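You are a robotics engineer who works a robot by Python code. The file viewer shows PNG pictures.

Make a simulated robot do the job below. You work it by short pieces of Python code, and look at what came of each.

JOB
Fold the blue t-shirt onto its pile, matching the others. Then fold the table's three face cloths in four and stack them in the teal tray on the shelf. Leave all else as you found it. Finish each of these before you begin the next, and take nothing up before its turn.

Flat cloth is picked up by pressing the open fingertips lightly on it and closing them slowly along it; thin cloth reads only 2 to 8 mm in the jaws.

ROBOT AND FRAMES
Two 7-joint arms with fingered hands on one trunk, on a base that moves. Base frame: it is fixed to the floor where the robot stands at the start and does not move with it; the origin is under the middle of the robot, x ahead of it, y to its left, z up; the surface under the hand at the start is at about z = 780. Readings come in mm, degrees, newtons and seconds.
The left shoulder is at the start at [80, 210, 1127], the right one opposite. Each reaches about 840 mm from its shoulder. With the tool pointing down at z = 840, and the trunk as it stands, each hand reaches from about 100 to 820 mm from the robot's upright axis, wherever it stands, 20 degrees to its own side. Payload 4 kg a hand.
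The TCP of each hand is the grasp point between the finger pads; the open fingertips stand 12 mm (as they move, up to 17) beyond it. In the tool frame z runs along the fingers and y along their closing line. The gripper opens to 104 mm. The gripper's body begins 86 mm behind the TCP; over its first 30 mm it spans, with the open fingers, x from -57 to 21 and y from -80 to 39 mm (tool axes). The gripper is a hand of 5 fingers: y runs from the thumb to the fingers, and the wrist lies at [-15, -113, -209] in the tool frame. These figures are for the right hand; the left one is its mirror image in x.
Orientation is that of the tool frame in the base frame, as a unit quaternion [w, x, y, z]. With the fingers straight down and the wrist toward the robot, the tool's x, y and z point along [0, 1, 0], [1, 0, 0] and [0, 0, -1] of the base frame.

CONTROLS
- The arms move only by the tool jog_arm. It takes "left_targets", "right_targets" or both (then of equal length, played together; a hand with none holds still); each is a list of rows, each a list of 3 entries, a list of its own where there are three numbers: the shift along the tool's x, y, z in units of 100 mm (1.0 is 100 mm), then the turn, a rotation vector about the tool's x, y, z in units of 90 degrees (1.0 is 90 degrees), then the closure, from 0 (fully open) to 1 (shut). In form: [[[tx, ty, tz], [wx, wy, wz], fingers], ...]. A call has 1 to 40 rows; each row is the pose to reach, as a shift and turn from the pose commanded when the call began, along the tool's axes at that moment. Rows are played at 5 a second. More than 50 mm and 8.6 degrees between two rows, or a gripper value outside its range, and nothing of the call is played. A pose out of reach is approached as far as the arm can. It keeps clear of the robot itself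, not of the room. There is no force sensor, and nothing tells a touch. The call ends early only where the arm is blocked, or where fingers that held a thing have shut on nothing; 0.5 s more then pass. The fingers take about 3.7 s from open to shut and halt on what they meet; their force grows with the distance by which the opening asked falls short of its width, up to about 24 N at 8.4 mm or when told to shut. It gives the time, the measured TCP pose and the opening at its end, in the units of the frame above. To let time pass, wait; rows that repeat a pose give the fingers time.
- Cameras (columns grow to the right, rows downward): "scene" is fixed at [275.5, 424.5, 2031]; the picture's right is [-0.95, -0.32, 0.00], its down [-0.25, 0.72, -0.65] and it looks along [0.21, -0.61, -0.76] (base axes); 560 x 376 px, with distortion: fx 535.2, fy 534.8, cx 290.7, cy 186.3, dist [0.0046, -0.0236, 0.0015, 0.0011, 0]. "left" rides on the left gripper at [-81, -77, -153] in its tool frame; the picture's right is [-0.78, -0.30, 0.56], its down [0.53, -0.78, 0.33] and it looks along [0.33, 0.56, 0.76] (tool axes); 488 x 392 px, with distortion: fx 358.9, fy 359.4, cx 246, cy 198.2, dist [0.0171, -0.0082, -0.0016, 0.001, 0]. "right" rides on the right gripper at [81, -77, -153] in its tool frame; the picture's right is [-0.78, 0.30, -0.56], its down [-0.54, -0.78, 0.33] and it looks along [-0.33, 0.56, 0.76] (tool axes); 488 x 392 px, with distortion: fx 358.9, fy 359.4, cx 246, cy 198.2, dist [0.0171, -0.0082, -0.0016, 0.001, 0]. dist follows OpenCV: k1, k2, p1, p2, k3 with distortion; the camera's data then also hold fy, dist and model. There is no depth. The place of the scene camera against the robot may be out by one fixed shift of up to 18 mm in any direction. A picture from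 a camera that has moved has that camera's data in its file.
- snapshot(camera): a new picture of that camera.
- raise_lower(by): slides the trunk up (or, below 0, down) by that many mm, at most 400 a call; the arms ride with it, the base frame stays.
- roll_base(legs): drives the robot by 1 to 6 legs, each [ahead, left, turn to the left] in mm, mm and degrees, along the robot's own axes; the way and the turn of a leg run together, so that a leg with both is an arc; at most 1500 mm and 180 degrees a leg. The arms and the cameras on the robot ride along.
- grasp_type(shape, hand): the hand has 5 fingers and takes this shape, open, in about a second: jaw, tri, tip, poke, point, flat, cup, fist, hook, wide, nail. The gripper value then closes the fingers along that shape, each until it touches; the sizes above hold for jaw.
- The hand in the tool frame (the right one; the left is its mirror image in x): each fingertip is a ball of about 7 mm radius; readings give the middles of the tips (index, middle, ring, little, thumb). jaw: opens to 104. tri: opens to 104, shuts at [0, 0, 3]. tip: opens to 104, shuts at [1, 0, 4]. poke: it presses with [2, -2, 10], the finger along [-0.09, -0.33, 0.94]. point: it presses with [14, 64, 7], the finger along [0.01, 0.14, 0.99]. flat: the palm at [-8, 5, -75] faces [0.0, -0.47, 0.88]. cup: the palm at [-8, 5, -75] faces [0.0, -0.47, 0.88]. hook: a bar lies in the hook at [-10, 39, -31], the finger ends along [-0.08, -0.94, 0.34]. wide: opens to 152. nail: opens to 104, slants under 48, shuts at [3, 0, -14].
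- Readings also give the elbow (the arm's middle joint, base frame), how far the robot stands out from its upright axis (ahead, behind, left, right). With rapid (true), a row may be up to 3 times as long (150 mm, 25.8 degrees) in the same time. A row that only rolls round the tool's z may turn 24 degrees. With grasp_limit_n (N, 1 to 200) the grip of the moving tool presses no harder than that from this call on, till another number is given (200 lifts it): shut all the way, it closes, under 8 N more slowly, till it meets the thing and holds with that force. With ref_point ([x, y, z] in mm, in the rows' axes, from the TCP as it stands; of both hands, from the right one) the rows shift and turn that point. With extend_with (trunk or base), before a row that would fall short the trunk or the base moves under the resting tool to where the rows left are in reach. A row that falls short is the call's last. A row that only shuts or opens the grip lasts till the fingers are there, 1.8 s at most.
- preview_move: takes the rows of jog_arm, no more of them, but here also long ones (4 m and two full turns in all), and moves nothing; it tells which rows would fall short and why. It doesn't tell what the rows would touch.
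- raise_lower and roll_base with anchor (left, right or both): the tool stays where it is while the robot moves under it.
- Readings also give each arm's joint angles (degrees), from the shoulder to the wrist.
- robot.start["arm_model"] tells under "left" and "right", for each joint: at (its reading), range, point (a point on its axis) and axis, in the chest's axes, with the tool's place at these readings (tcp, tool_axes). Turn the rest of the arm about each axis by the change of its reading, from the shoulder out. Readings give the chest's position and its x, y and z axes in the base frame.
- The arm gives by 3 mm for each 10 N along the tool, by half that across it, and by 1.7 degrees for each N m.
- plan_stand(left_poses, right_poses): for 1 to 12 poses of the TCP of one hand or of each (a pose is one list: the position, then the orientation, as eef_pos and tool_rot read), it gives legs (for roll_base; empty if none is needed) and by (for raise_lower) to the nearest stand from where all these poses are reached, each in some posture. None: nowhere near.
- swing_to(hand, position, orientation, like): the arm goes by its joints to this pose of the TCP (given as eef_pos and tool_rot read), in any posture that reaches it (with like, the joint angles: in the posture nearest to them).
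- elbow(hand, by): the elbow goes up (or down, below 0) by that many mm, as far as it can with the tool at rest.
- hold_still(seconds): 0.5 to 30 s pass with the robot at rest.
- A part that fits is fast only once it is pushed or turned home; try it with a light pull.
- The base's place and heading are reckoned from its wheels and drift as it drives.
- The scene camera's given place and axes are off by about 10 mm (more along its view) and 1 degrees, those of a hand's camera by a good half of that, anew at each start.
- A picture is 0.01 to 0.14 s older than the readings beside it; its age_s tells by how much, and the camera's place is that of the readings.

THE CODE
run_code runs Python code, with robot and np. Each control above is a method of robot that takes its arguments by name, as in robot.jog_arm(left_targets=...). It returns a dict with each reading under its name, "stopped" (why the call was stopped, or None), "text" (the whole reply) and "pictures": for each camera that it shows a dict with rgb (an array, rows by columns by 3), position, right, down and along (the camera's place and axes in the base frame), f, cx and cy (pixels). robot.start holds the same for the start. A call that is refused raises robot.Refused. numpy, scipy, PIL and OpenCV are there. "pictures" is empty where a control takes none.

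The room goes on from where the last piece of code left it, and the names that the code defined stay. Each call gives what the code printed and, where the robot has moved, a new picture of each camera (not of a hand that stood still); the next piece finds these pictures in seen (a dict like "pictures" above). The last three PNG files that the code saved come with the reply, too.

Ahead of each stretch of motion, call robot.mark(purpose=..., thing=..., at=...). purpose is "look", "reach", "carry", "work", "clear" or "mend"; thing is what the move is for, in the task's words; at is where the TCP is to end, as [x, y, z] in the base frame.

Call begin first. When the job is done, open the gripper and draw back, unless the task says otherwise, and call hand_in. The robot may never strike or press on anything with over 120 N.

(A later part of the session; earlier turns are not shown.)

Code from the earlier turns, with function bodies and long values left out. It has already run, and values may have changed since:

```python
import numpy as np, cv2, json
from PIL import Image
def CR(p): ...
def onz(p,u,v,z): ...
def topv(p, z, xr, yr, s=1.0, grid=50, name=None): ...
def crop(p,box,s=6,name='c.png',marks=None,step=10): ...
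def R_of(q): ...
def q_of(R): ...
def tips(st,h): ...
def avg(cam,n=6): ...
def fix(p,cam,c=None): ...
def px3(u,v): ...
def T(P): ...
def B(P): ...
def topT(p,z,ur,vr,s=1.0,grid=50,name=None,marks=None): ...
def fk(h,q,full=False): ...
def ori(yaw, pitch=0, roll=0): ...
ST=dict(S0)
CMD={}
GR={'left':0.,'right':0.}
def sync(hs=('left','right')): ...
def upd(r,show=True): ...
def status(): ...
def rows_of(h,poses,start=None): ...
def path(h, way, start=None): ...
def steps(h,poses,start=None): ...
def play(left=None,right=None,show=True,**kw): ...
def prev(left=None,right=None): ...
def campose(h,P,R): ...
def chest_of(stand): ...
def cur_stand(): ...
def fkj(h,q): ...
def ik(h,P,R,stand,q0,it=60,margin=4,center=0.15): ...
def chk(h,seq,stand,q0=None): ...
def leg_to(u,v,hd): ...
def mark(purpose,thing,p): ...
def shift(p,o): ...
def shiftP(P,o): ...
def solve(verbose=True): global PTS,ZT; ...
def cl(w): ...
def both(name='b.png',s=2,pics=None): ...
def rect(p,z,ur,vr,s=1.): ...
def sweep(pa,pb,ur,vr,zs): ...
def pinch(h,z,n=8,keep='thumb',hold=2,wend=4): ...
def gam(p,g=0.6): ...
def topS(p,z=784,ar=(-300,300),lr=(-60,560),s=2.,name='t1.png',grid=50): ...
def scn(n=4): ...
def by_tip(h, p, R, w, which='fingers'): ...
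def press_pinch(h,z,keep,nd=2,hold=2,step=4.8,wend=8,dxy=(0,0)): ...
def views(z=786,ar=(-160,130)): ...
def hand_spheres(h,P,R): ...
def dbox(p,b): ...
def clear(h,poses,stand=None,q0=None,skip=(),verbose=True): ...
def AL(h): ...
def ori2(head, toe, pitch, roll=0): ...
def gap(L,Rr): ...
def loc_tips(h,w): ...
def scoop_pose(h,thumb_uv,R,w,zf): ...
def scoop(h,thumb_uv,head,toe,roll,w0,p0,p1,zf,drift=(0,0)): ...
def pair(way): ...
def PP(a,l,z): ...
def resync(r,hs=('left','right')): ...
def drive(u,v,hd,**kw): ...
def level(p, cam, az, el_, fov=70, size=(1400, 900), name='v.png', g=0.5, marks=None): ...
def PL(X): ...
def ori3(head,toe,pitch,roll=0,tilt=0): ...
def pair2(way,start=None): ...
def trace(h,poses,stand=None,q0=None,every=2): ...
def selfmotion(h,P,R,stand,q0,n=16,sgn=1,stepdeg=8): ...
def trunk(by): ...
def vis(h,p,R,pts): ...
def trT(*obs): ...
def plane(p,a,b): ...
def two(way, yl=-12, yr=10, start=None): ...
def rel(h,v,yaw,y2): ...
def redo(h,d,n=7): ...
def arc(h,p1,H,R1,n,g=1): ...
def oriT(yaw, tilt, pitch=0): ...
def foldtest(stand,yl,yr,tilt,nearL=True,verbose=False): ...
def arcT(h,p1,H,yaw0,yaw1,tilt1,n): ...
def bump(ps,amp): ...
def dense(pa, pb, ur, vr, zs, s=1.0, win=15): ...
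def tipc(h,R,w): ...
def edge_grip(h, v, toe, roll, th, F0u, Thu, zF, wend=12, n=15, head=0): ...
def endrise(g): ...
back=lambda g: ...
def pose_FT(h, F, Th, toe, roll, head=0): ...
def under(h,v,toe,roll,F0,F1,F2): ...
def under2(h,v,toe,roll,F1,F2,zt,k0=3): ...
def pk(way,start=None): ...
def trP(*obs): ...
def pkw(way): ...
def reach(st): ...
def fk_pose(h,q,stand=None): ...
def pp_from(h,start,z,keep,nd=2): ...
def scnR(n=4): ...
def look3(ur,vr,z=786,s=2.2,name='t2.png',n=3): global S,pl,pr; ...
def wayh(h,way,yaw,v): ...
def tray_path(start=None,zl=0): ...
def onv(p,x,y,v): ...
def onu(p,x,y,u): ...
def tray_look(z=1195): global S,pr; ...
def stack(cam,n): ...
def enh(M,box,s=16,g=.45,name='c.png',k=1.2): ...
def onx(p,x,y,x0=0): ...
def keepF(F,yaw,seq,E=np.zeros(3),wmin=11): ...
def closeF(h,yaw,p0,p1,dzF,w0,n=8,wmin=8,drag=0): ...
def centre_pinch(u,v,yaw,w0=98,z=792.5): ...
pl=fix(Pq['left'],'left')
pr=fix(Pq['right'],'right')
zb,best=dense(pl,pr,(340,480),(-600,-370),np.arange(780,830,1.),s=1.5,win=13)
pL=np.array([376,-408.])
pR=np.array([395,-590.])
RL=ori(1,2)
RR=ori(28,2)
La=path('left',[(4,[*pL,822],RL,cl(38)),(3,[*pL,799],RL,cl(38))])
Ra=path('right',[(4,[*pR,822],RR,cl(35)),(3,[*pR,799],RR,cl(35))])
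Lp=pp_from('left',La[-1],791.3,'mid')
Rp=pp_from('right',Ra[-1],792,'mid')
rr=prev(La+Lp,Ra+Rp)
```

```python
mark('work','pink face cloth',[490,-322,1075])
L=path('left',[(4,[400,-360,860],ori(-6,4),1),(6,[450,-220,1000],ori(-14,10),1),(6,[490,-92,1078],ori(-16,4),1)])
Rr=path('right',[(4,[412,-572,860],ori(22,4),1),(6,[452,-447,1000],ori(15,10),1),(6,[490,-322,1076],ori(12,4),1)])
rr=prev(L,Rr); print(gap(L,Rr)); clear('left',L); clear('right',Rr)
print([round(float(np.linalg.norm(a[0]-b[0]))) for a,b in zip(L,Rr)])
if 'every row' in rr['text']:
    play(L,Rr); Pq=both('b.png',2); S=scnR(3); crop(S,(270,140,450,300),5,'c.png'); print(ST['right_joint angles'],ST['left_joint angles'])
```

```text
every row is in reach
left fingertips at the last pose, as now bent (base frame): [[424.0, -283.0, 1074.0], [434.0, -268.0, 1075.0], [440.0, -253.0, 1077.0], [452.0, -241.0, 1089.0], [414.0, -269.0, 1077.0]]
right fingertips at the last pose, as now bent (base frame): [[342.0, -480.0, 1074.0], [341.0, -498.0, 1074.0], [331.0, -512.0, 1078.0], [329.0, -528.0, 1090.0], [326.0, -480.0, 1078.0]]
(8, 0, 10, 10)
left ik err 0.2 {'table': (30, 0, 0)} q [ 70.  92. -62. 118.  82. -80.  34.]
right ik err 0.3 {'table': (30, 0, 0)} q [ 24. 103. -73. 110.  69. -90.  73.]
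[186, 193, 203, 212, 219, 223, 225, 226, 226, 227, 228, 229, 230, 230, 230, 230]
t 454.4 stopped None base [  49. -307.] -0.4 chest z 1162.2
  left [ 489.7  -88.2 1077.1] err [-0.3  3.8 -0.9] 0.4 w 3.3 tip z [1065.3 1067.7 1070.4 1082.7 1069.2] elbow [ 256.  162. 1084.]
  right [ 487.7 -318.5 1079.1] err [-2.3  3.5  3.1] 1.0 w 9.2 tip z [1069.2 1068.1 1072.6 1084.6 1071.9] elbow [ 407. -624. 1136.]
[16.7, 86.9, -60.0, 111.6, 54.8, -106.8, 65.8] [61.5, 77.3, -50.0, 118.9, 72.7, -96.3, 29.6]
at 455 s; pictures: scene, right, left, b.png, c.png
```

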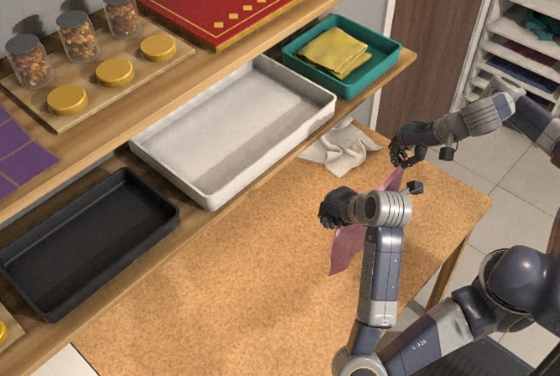

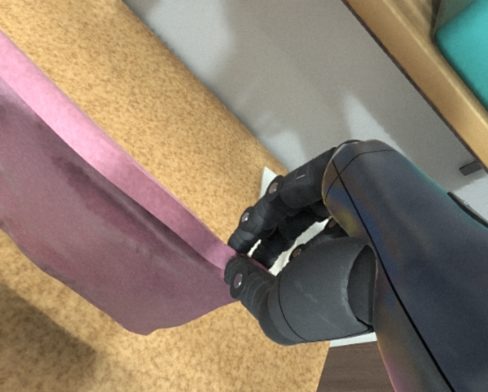

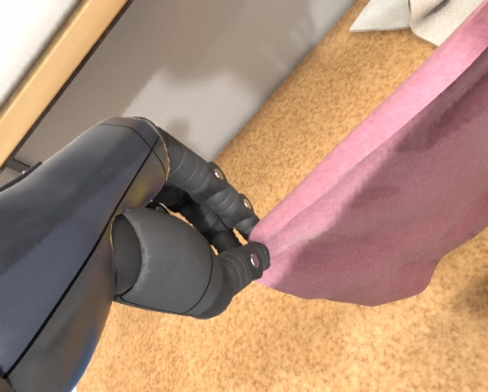

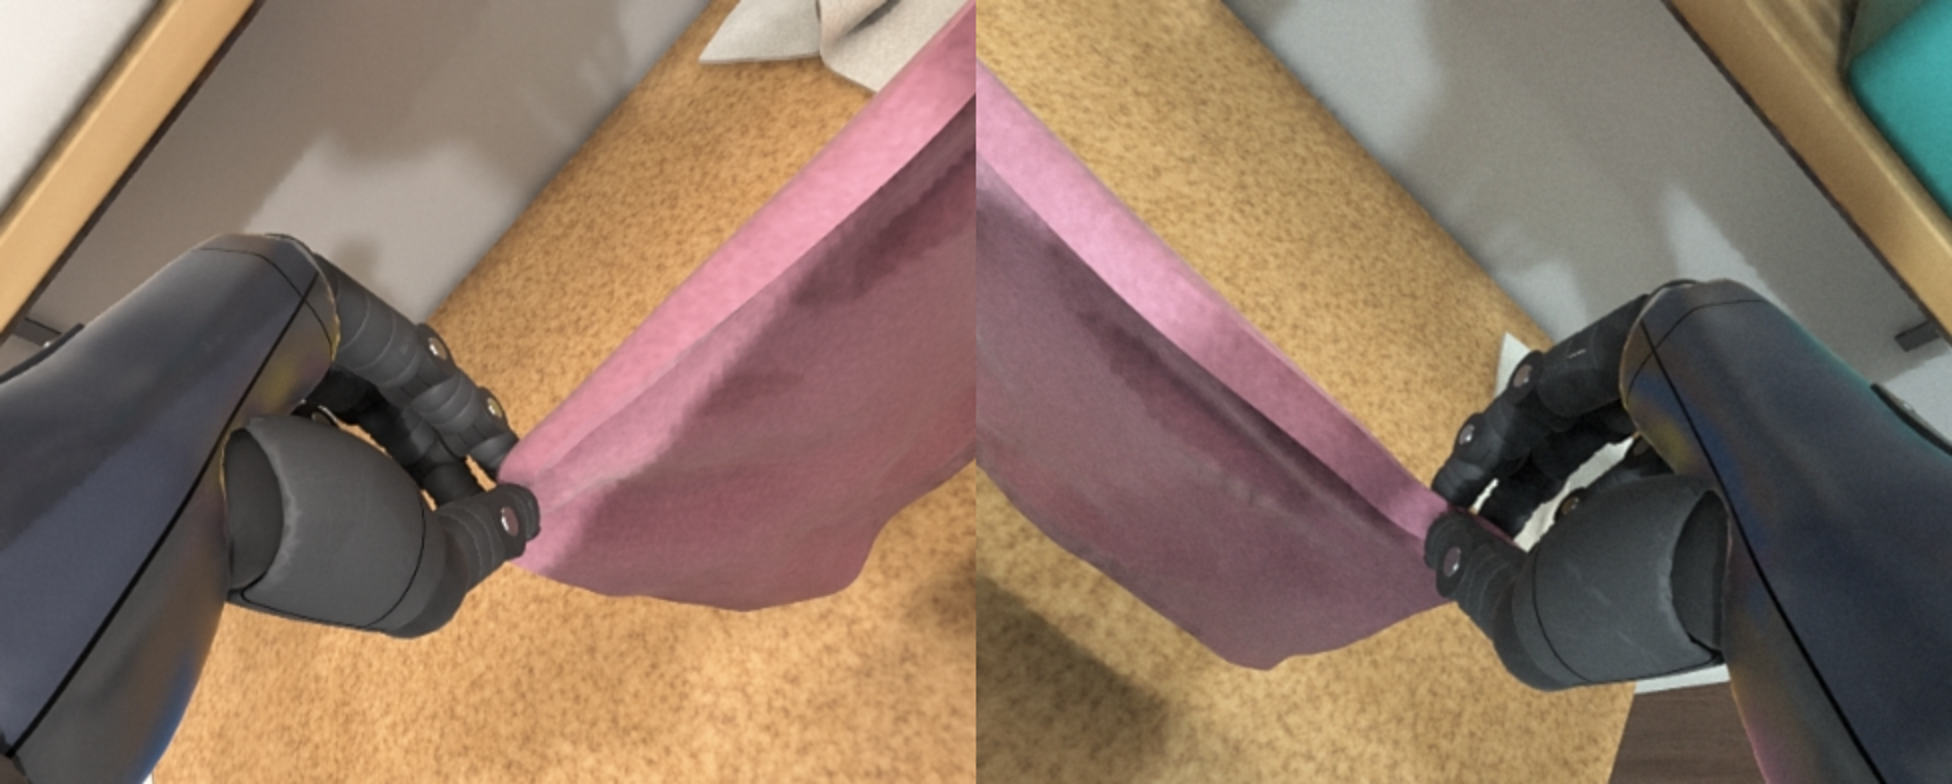

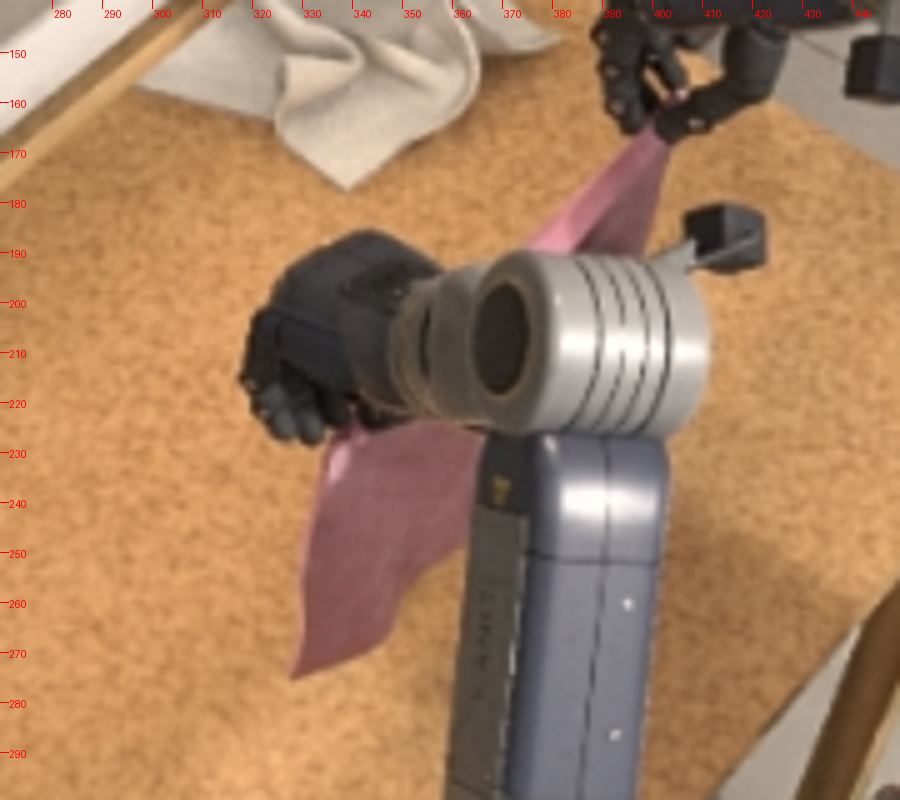

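```python
pl=fix(Pq['left'],'left'); pr=fix(Pq['right'],'right')
print('left bottom',trT((S,328,275.5),(pl,375,305)),'wave',trT((S,346,268),(pl,428,292)),trT((S,351,256),(pl,440,262)))
for z in (825,840): print(z,[T(onz(pr,x,y,z)).round()[:2].tolist() for x,y in ((148,335),(122,328),(100,305),(40,268),(1,230))])
A=topT(gam(pl,.7),835,(420,640),(-400,0),s=2.2); Bq=topT(gam(pr,.7),835,(420,640),(-400,0),s=2.2); C=topT(gam(S,.8),835,(420,640),(-400,0),s=2.2)
I=Image.new('RGB',(A.width*2,A.height*2)); I.paste(A,(0,0)); I.paste(Bq,(A.width,0)); I.paste(C,(0,A.height)); I.save('t2.png')
```

```text
left bottom (array([516.2, -86.8, 816.3]), array([0.1, 0.1])) wave (array([ 493.2, -136.2,  815.4]), array([2.4, 2.4])) (array([ 501.8, -166.3,  829.9]), array([1.9, 1.9]))
825 [[514.0, -358.0], [503.0, -330.0], [507.0, -296.0], [500.0, -227.0], [505.0, -175.0]]
840 [[509.0, -354.0], [499.0, -327.0], [503.0, -295.0], [495.0, -228.0], [501.0, -178.0]]
at 455 s; pictures: t2.png
```

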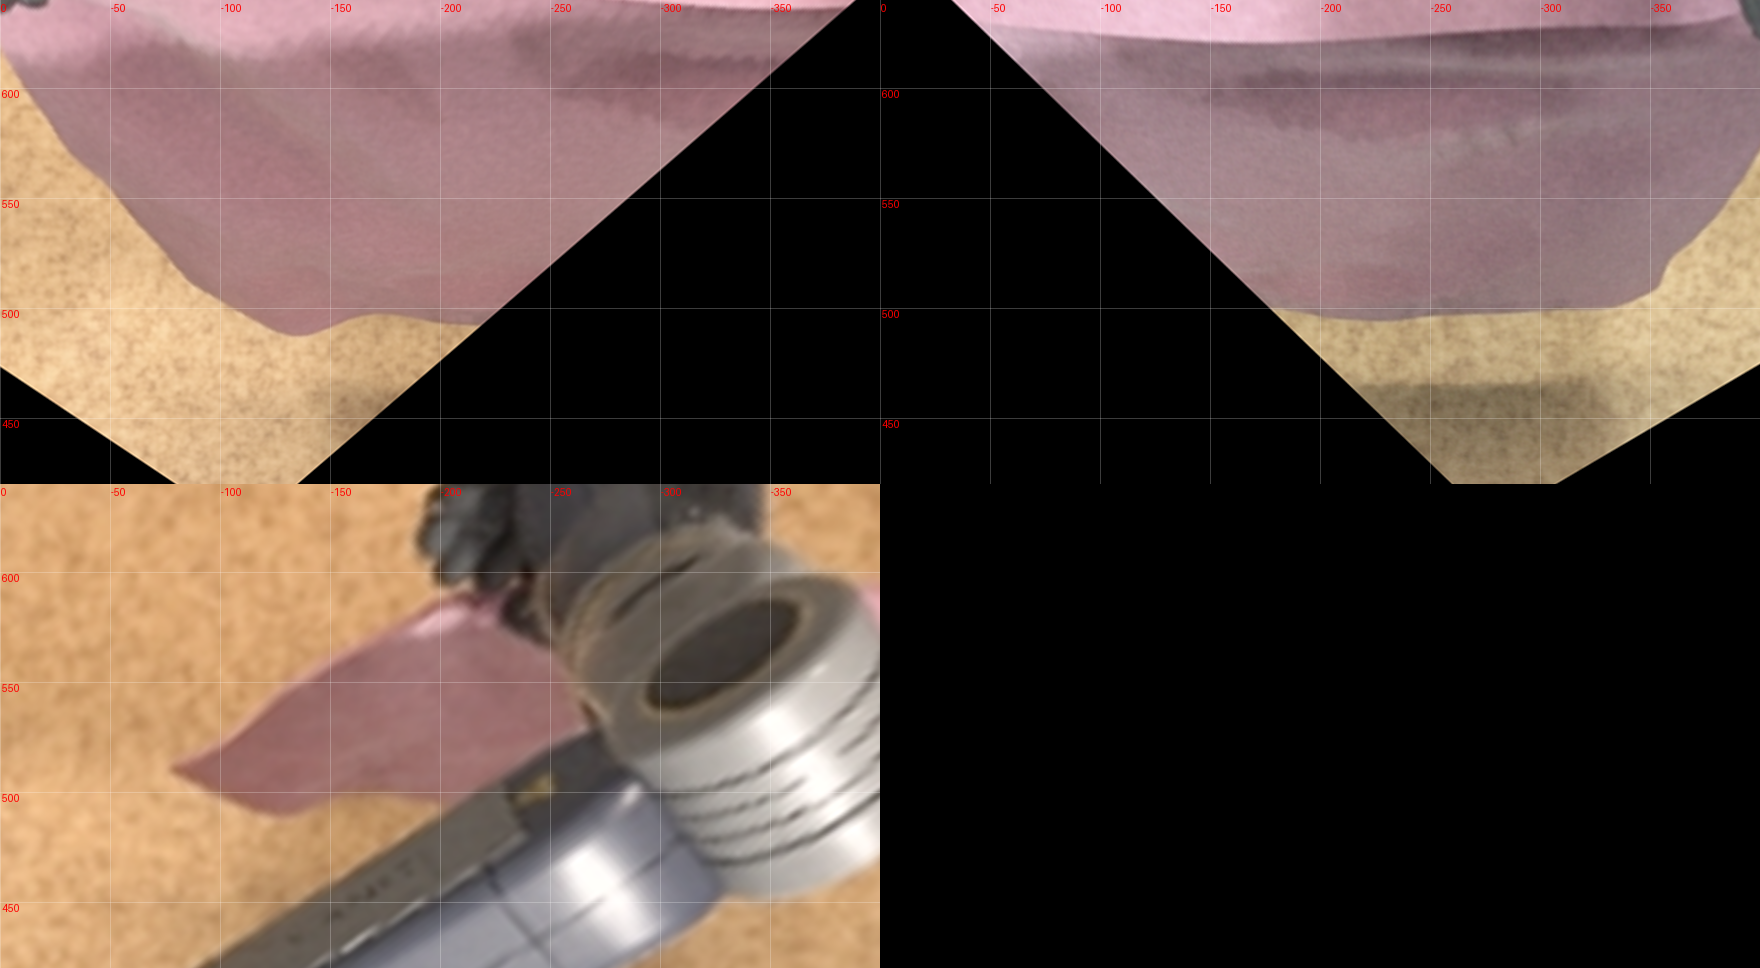

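```python
mark('work','pink face cloth',[685,-322,882])
L=path('left',[(2,[482,-92,1046],ori(-16,4),1),(3,[535,-92,1024],ori(-16,5),1),(8,[688,-92,890],ori(-16,5),1)])
Rr=path('right',[(2,[482,-322,1038],ori(12,4),1),(3,[535,-322,1014],ori(12,5),1),(8,[688,-322,880],ori(12,5),1)])
rr=prev(L,Rr); clear('left',L); clear('right',Rr)
if 'every row' in rr['text']:
    play(L,Rr); S=scnR(4); topT(S,784,(440,720),(-400,0),s=3,name='top.png')
```

```text
every row is in reach
left fingertips at the last pose, as now bent (base frame): [[610.0, -358.0, 886.0], [615.0, -341.0, 887.0], [622.0, -326.0, 890.0], [632.0, -315.0, 902.0], [599.0, -346.0, 888.0]]
right fingertips at the last pose, as now bent (base frame): [[528.0, -555.0, 880.0], [525.0, -573.0, 879.0], [515.0, -587.0, 883.0], [512.0, -603.0, 895.0], [511.0, -556.0, 883.0]]
left ik err 0.1 {'shelf': (37, 12, 9)} q [ 45.  68. -77.  77.  56. -56.  14.]
right ik err 0.1 {'shelf': (46, 12, 9)} q [ 15.  72. -82.  70.  40. -60.  49.]
t 458.3 stopped None base [  49. -307.] -0.4 chest z 1163.2
  left [688.3 -86.8 889.2] err [ 0.3  5.2 -0.8] 0.5 w 3.3 tip z [877.7 879.8 882.3 894.6 881.3] elbow [ 304.   95. 1014.]
  right [ 688.2 -316.8  885.4] err [0.2 5.2 5.4] 0.6 w 9.2 tip z [875.6 874.5 879.  891.  878.2] elbow [ 396. -614. 1070.]
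at 458 s; pictures: scene, right, left, top.png
```

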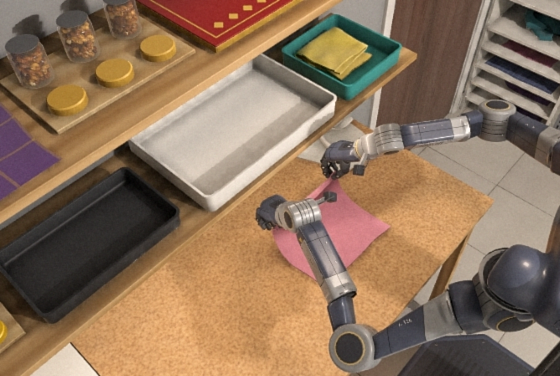

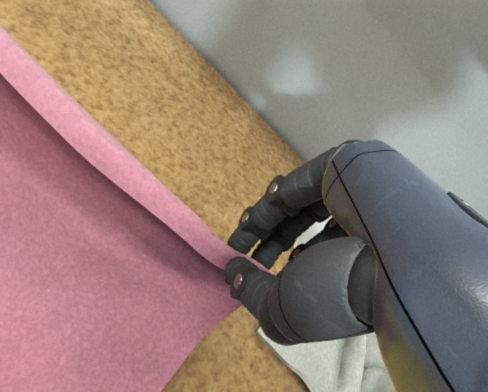

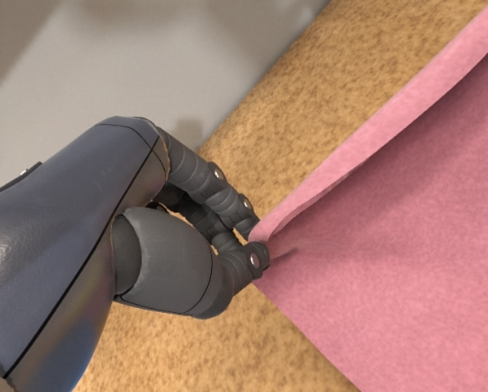

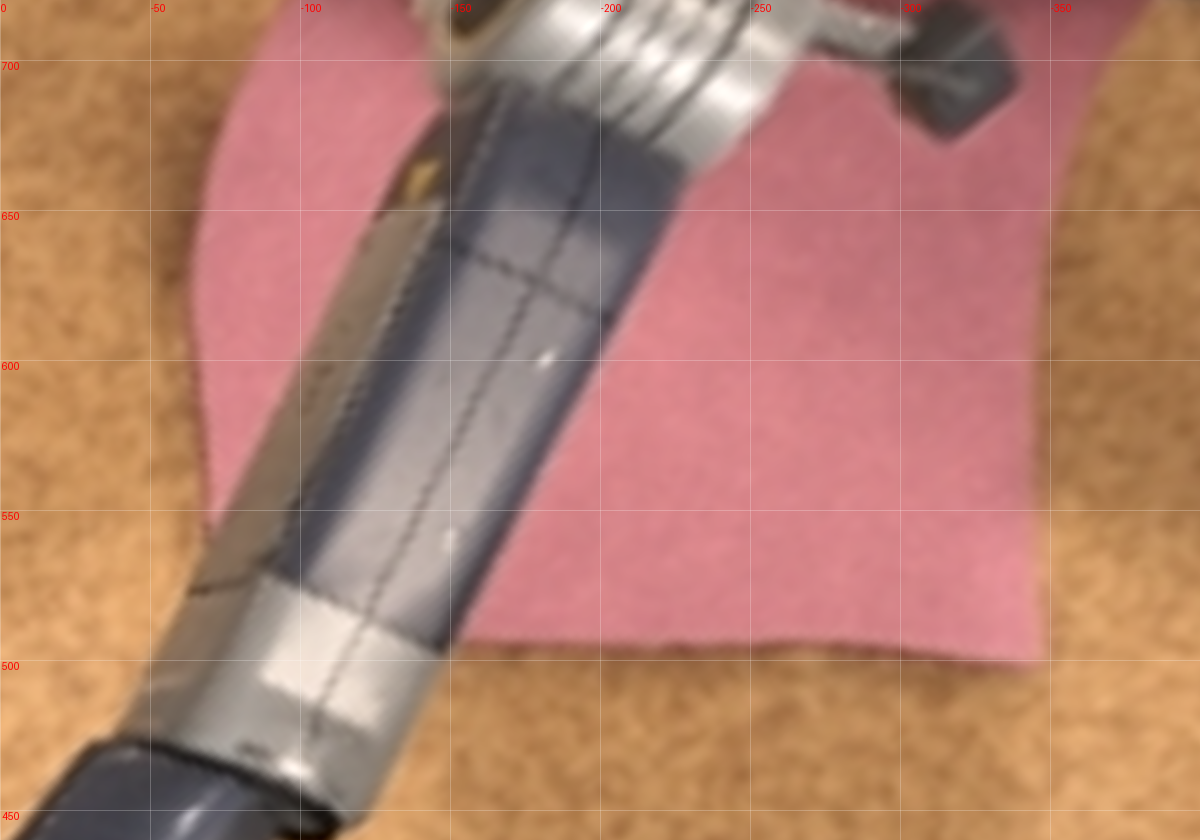

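```python
status()
print(CMD, GR)
```

```text
t 458.3 stopped None base [  49. -307.] -0.4 chest z 1163.2
  left [688.3 -86.8 889.2] err [ 0.3  5.2 -0.8] 0.5 w 3.3 tip z [877.7 879.8 882.3 894.6 881.3] elbow [ 304.   95. 1014.]
  right [ 688.2 -316.8  885.4] err [0.2 5.2 5.4] 0.6 w 9.2 tip z [875.6 874.5 879.  891.  878.2] elbow [ 396. -614. 1070.]
{'left': (array([ 600.42224259, -348.28311846,  890.        ]), array([[ 6.22514637e-01,  7.79630097e-01,  6.82087952e-02],
       [ 7.82608157e-01, -6.20145781e-01, -5.42557255e-02],
       [-1.38777878e-17,  8.71557427e-02, -9.96194698e-01]])), 'right': (array([ 512.40505315, -560.77541094,  880.        ]), array([[ 0.18223553,  0.97951333,  0.08569631],
       [ 0.98325491, -0.18154206, -0.01588287],
       [ 0.        ,  0.08715574, -0.9961947 ]]))} {'left': np.float64(1.0), 'right': np.float64(1.0)}
at 458 s; pictures: none, as the robot has not moved
```

```python
look3((420,760),(-420,20),z=786,s=2.0)
crop(gam(S,.9),(150,60,450,300),3.5,'c.png')
```

```text
Traceback (most recent call last):
  File "code199", line 2, in <module>
    crop(gam(S,.9),(150,60,450,300),3.5,'c.png')
    ~~~~^^^^^^^^^^^^^^^^^^^^^^^^^^^^^^^^^^^^^^^^
  File "code3", line 3, in crop
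    I=Image.fromarray(p['rgb']).crop(box); I=I.resize((I.width*s,I.height*s),Image.BICUBIC)
                                             ~~~~~~~~^^^^^^^^^^^^^^^^^^^^^^^^^^^^^^^^^^^^^^
TypeError: 'float' object cannot be interpreted as an integer
at 458 s; pictures: t2.png, b.png
```

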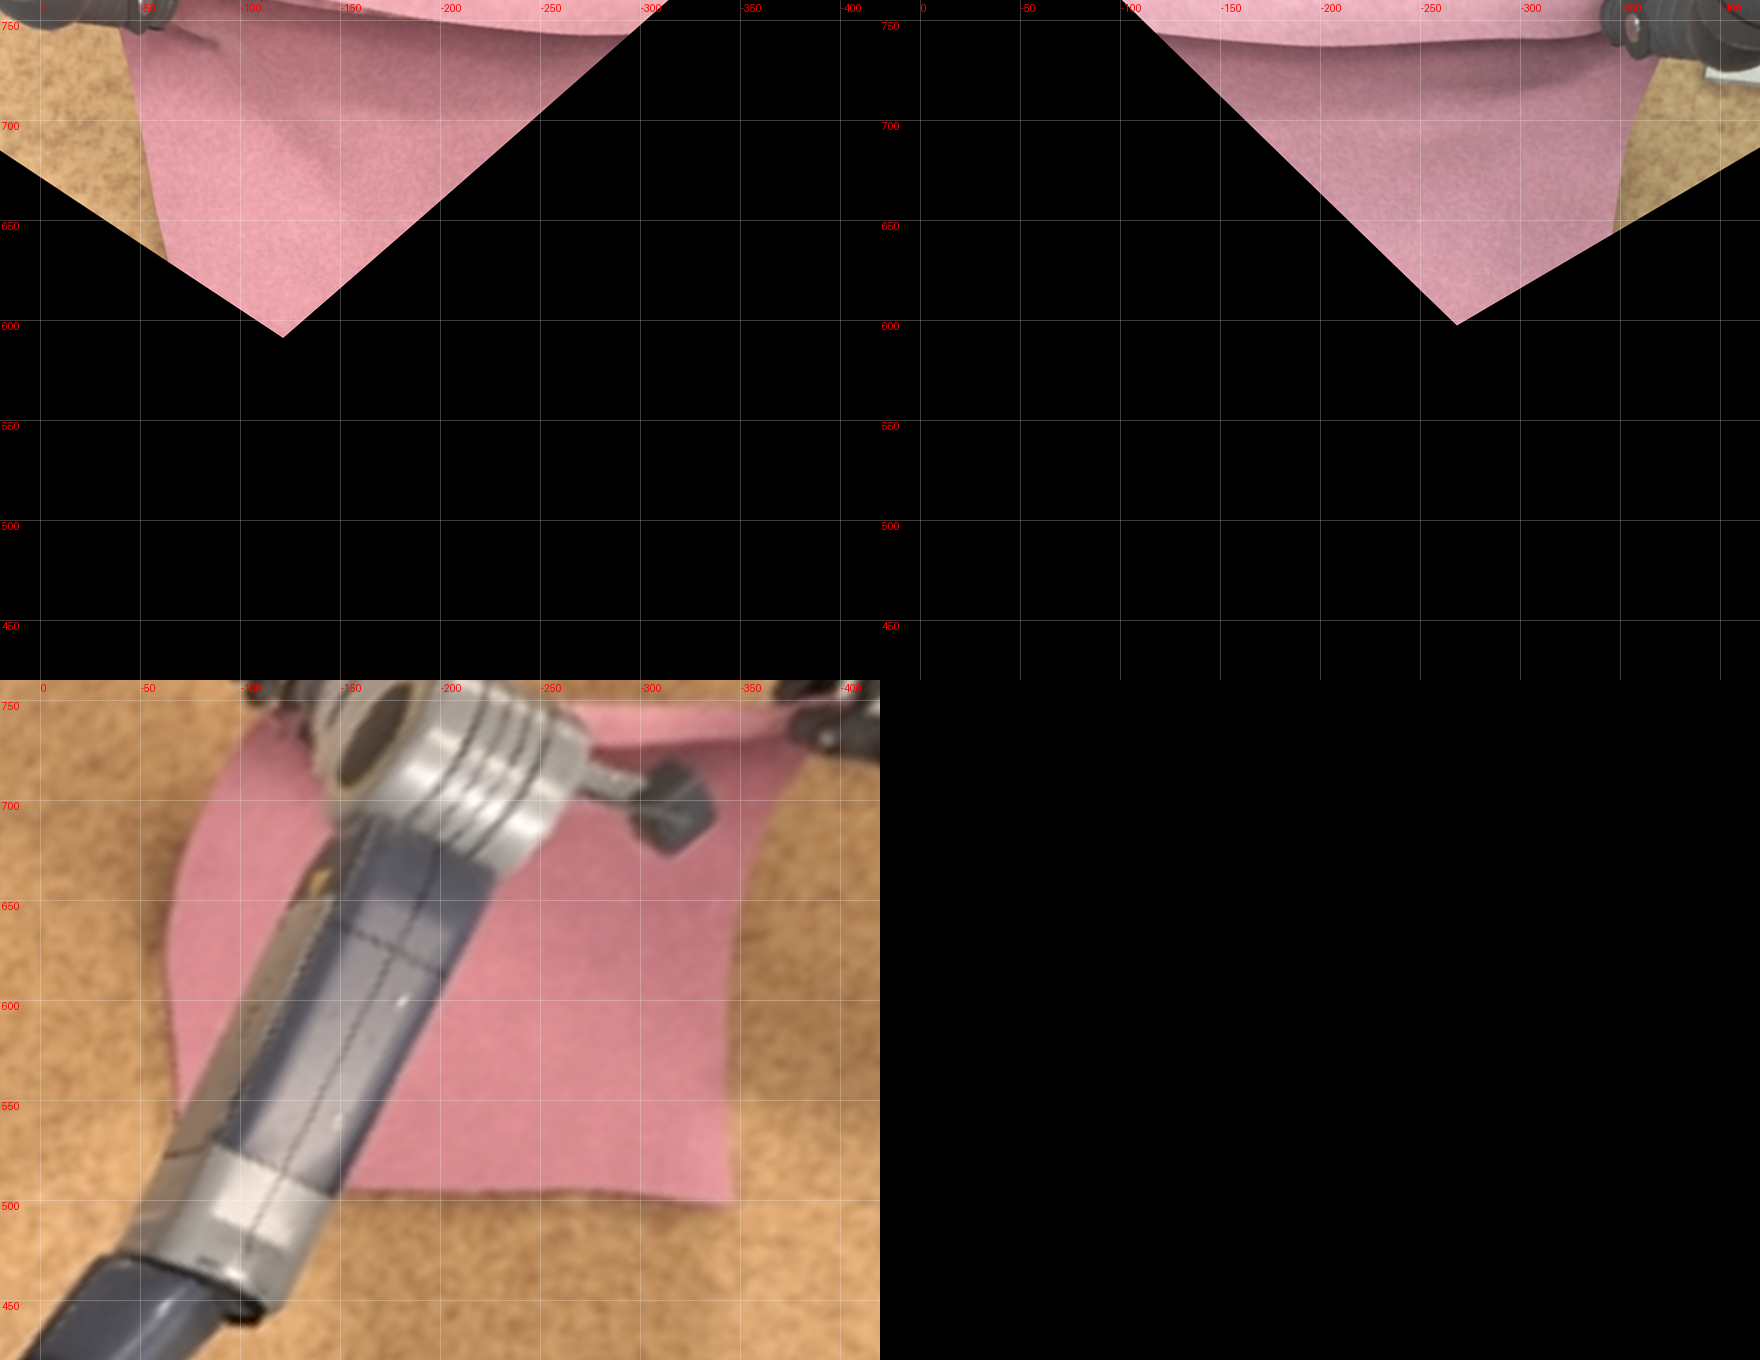

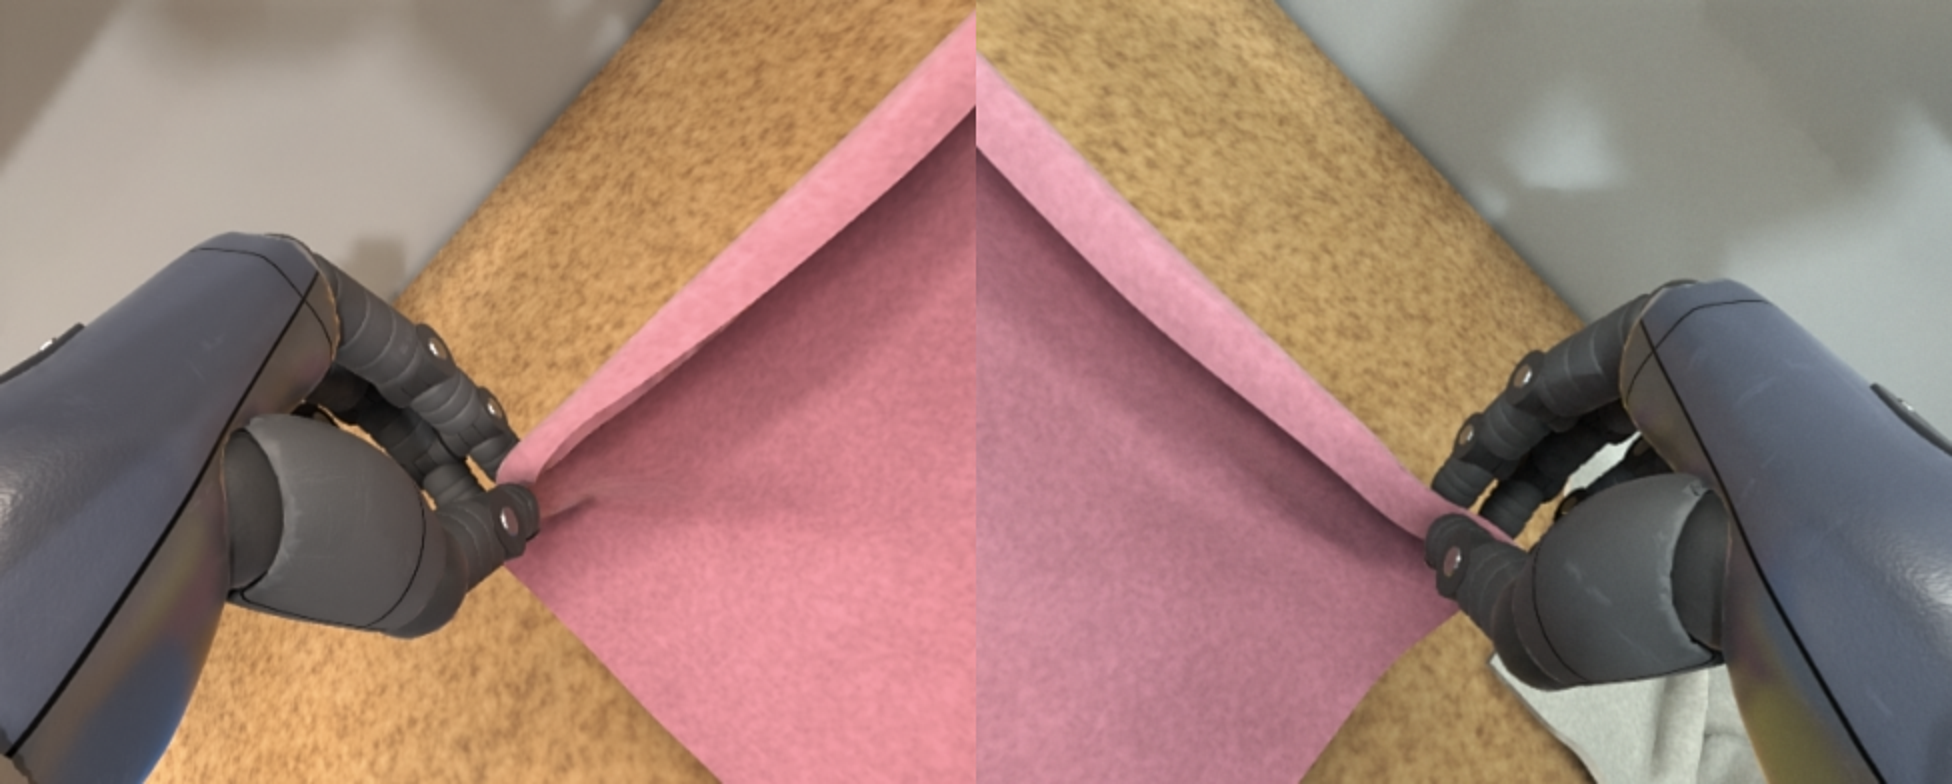

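```python
mark('work','pink face cloth',[550,-205,816])
L,R_=two([(3,660,884,4,-91,-321),(3,615,868,3,-90,-321),(3,575,838,1.5,-90,-320),(3,550,817,0,-90,-320)],yl=-16,yr=12)
print(steps('left',L),steps('right',R_))
rr=prev(L,R_)
if 'every row' in rr['text']:
    play(L,R_)
    look3((440,720),(-400,0),z=790)
```

```text
(np.float64(17.7), np.float64(0.5)) (np.float64(17.7), np.float64(0.5))
every row is in reach
left fingertips at the last pose, as now bent (base frame): [[483.0, -304.0, 811.0], [488.0, -288.0, 813.0], [495.0, -273.0, 816.0], [505.0, -262.0, 828.0], [471.0, -293.0, 815.0]]
right fingertips at the last pose, as now bent (base frame): [[402.0, -501.0, 815.0], [398.0, -518.0, 814.0], [388.0, -533.0, 819.0], [387.0, -549.0, 831.0], [385.0, -502.0, 819.0]]
t 461.1 stopped None base [  49. -307.] -0.4 chest z 1163.6
  left [550.5 -86.6 816. ] err [ 0.5  3.4 -1. ] 0.7 w 3.3 tip z [803.2 805.9 808.8 821.1 808.3] elbow [189. 102. 949.]
  right [ 550.2 -317.   819. ] err [0.2 3.  2. ] 0.6 w 9.0 tip z [808.  806.8 811.9 823.4 812. ] elbow [ 358. -647. 1021.]
at 461 s; pictures: scene, right, left, t2.png, b.png
```

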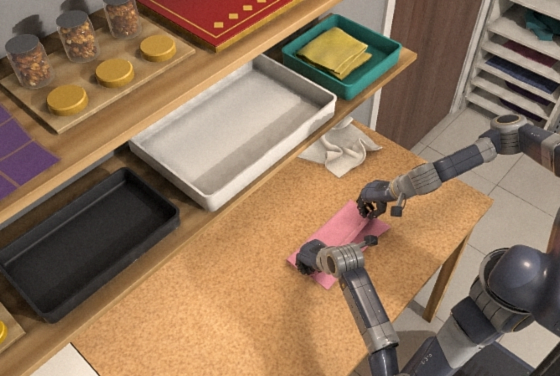

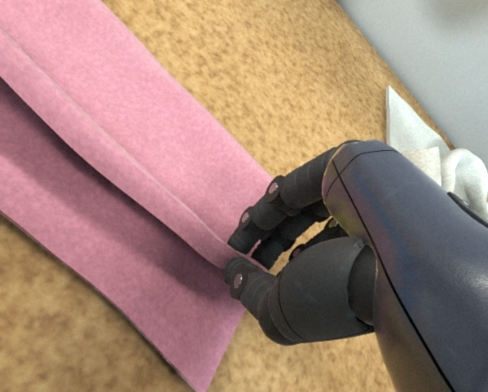

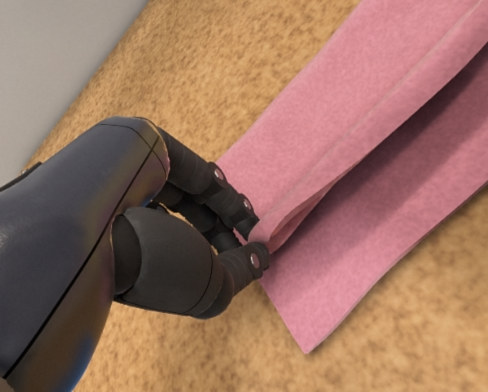

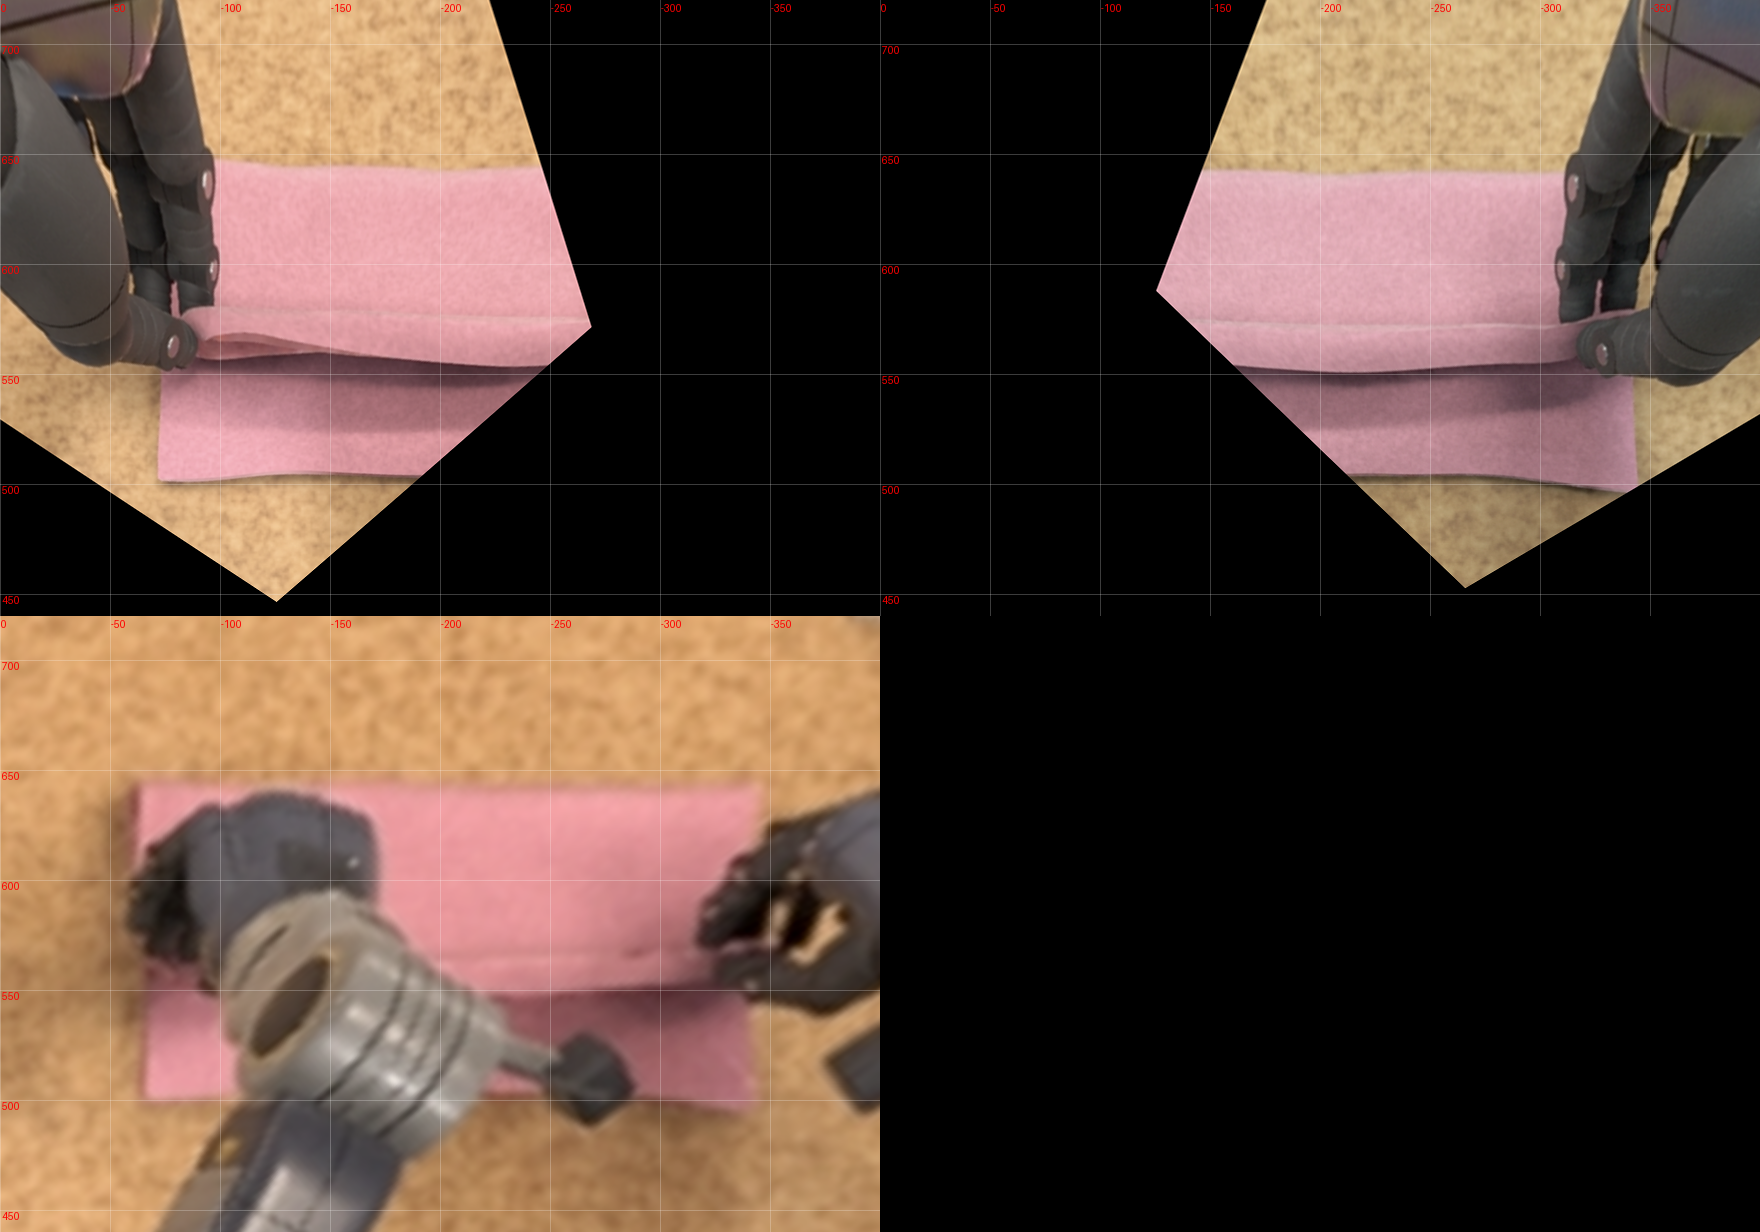

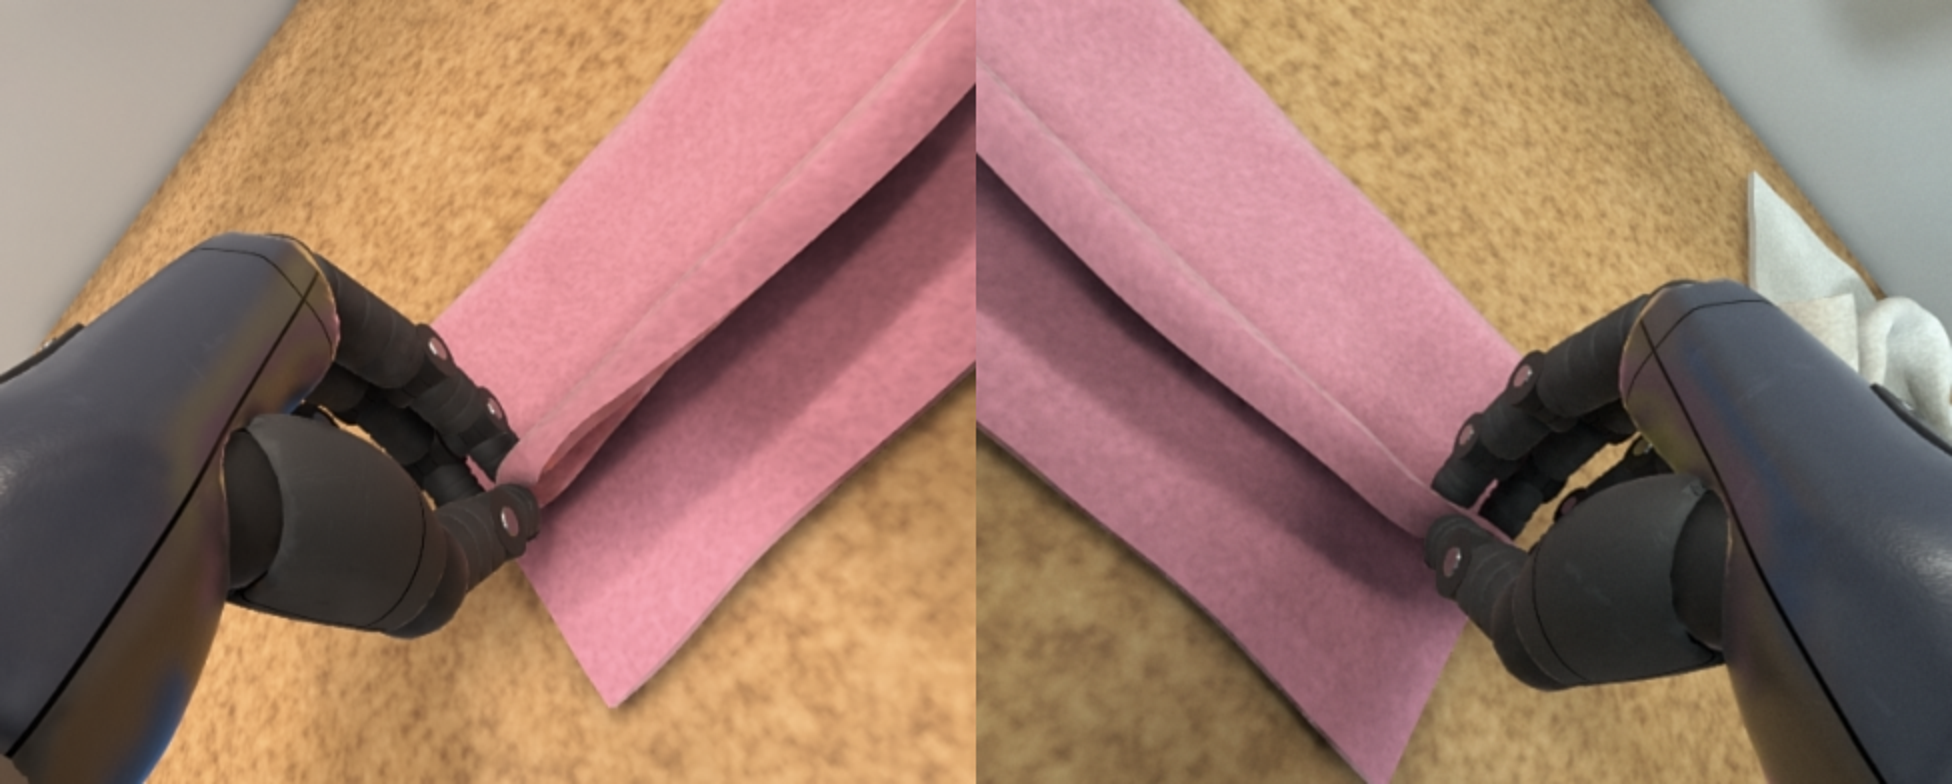

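```python
mark('work','pink face cloth',[542,-205,814])
L=path('left',[(3,[542,-89,814],ori(-16,-5),1)])
R_=path('right',[(3,[540,-320,812],ori(12,-5),1)])
play(L,R_,show=False)
mark('clear','pink face cloth',[470,-15,905])
L=path('left',[(4,[527,-85,812],ori(-16,-8),cl(40)),(1,[527,-85,812],ori(-16,-8),cl(42)),(3,[520,-80,850],ori(-17,-4),cl(44)),(4,[470,-15,905],ori(-24,4),cl(44))])
R_=path('right',[(4,[525,-323,811],ori(12,-8),cl(42)),(1,[525,-323,811],ori(12,-8),cl(44)),(3,[520,-323,850],ori(14,-4),cl(46)),(4,[530,-305,875],ori(42,1),cl(52)),(7,[568,-205,868],ori(91,2),cl(56))])
print(steps('left',L),steps('right',R_))
n=max(len(L),len(R_)); Lp=L+[L[-1]]*(n-len(L))
rr=prev(L,R_)
```

```text
(np.float64(33.2), np.float64(2.7)) (np.float64(21.0), np.float64(7.1))
every row is in reach
left fingertips at the last pose, as now bent (base frame): [[434.0, -204.0, 900.0], [442.0, -190.0, 901.0], [451.0, -176.0, 904.0], [463.0, -166.0, 916.0], [425.0, -191.0, 902.0]]
right fingertips at the last pose, as now bent (base frame): [[447.0, -392.0, 867.0], [462.0, -397.0, 866.0], [474.0, -410.0, 871.0], [489.0, -414.0, 883.0], [443.0, -407.0, 870.0]]
at 462 s; pictures: scene, right, left
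```

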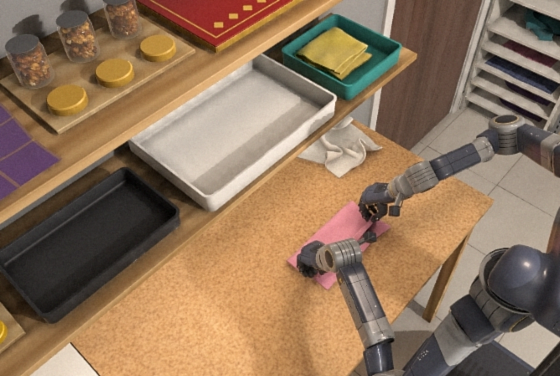

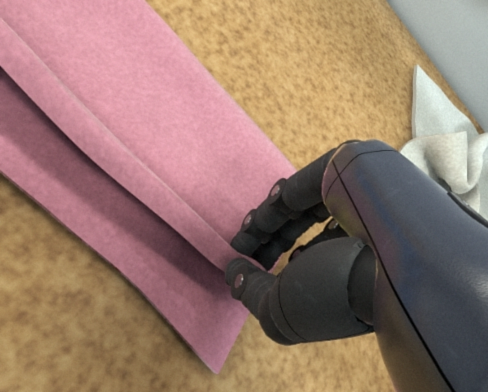

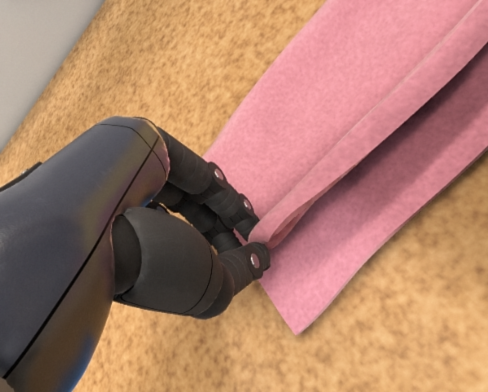

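```python
g_=gap(L,R_); print(g_)
if g_[0]>=5:
    play(L,R_)
    look3((440,720),(-400,0),z=791)
```

```text
(40, 0, 10, 10)
t 467.5 stopped None base [  49. -307.] -0.4 chest z 1163.8
  left [469.8 -12.5 903.6] err [-0.2  2.5 -1.4] 0.5 w 42.1 tip z [893.7 894.5 898.6 911.  891. ] elbow [ 99. 127. 969.]
  right [ 568.  -203.8  870.8] err [0.  1.2 2.8] 0.4 w 55.0 tip z [861.1 861.7 865.8 877.7 859.2] elbow [ 405. -570. 1065.]
at 468 s; pictures: scene, right, left, t2.png, b.png
```

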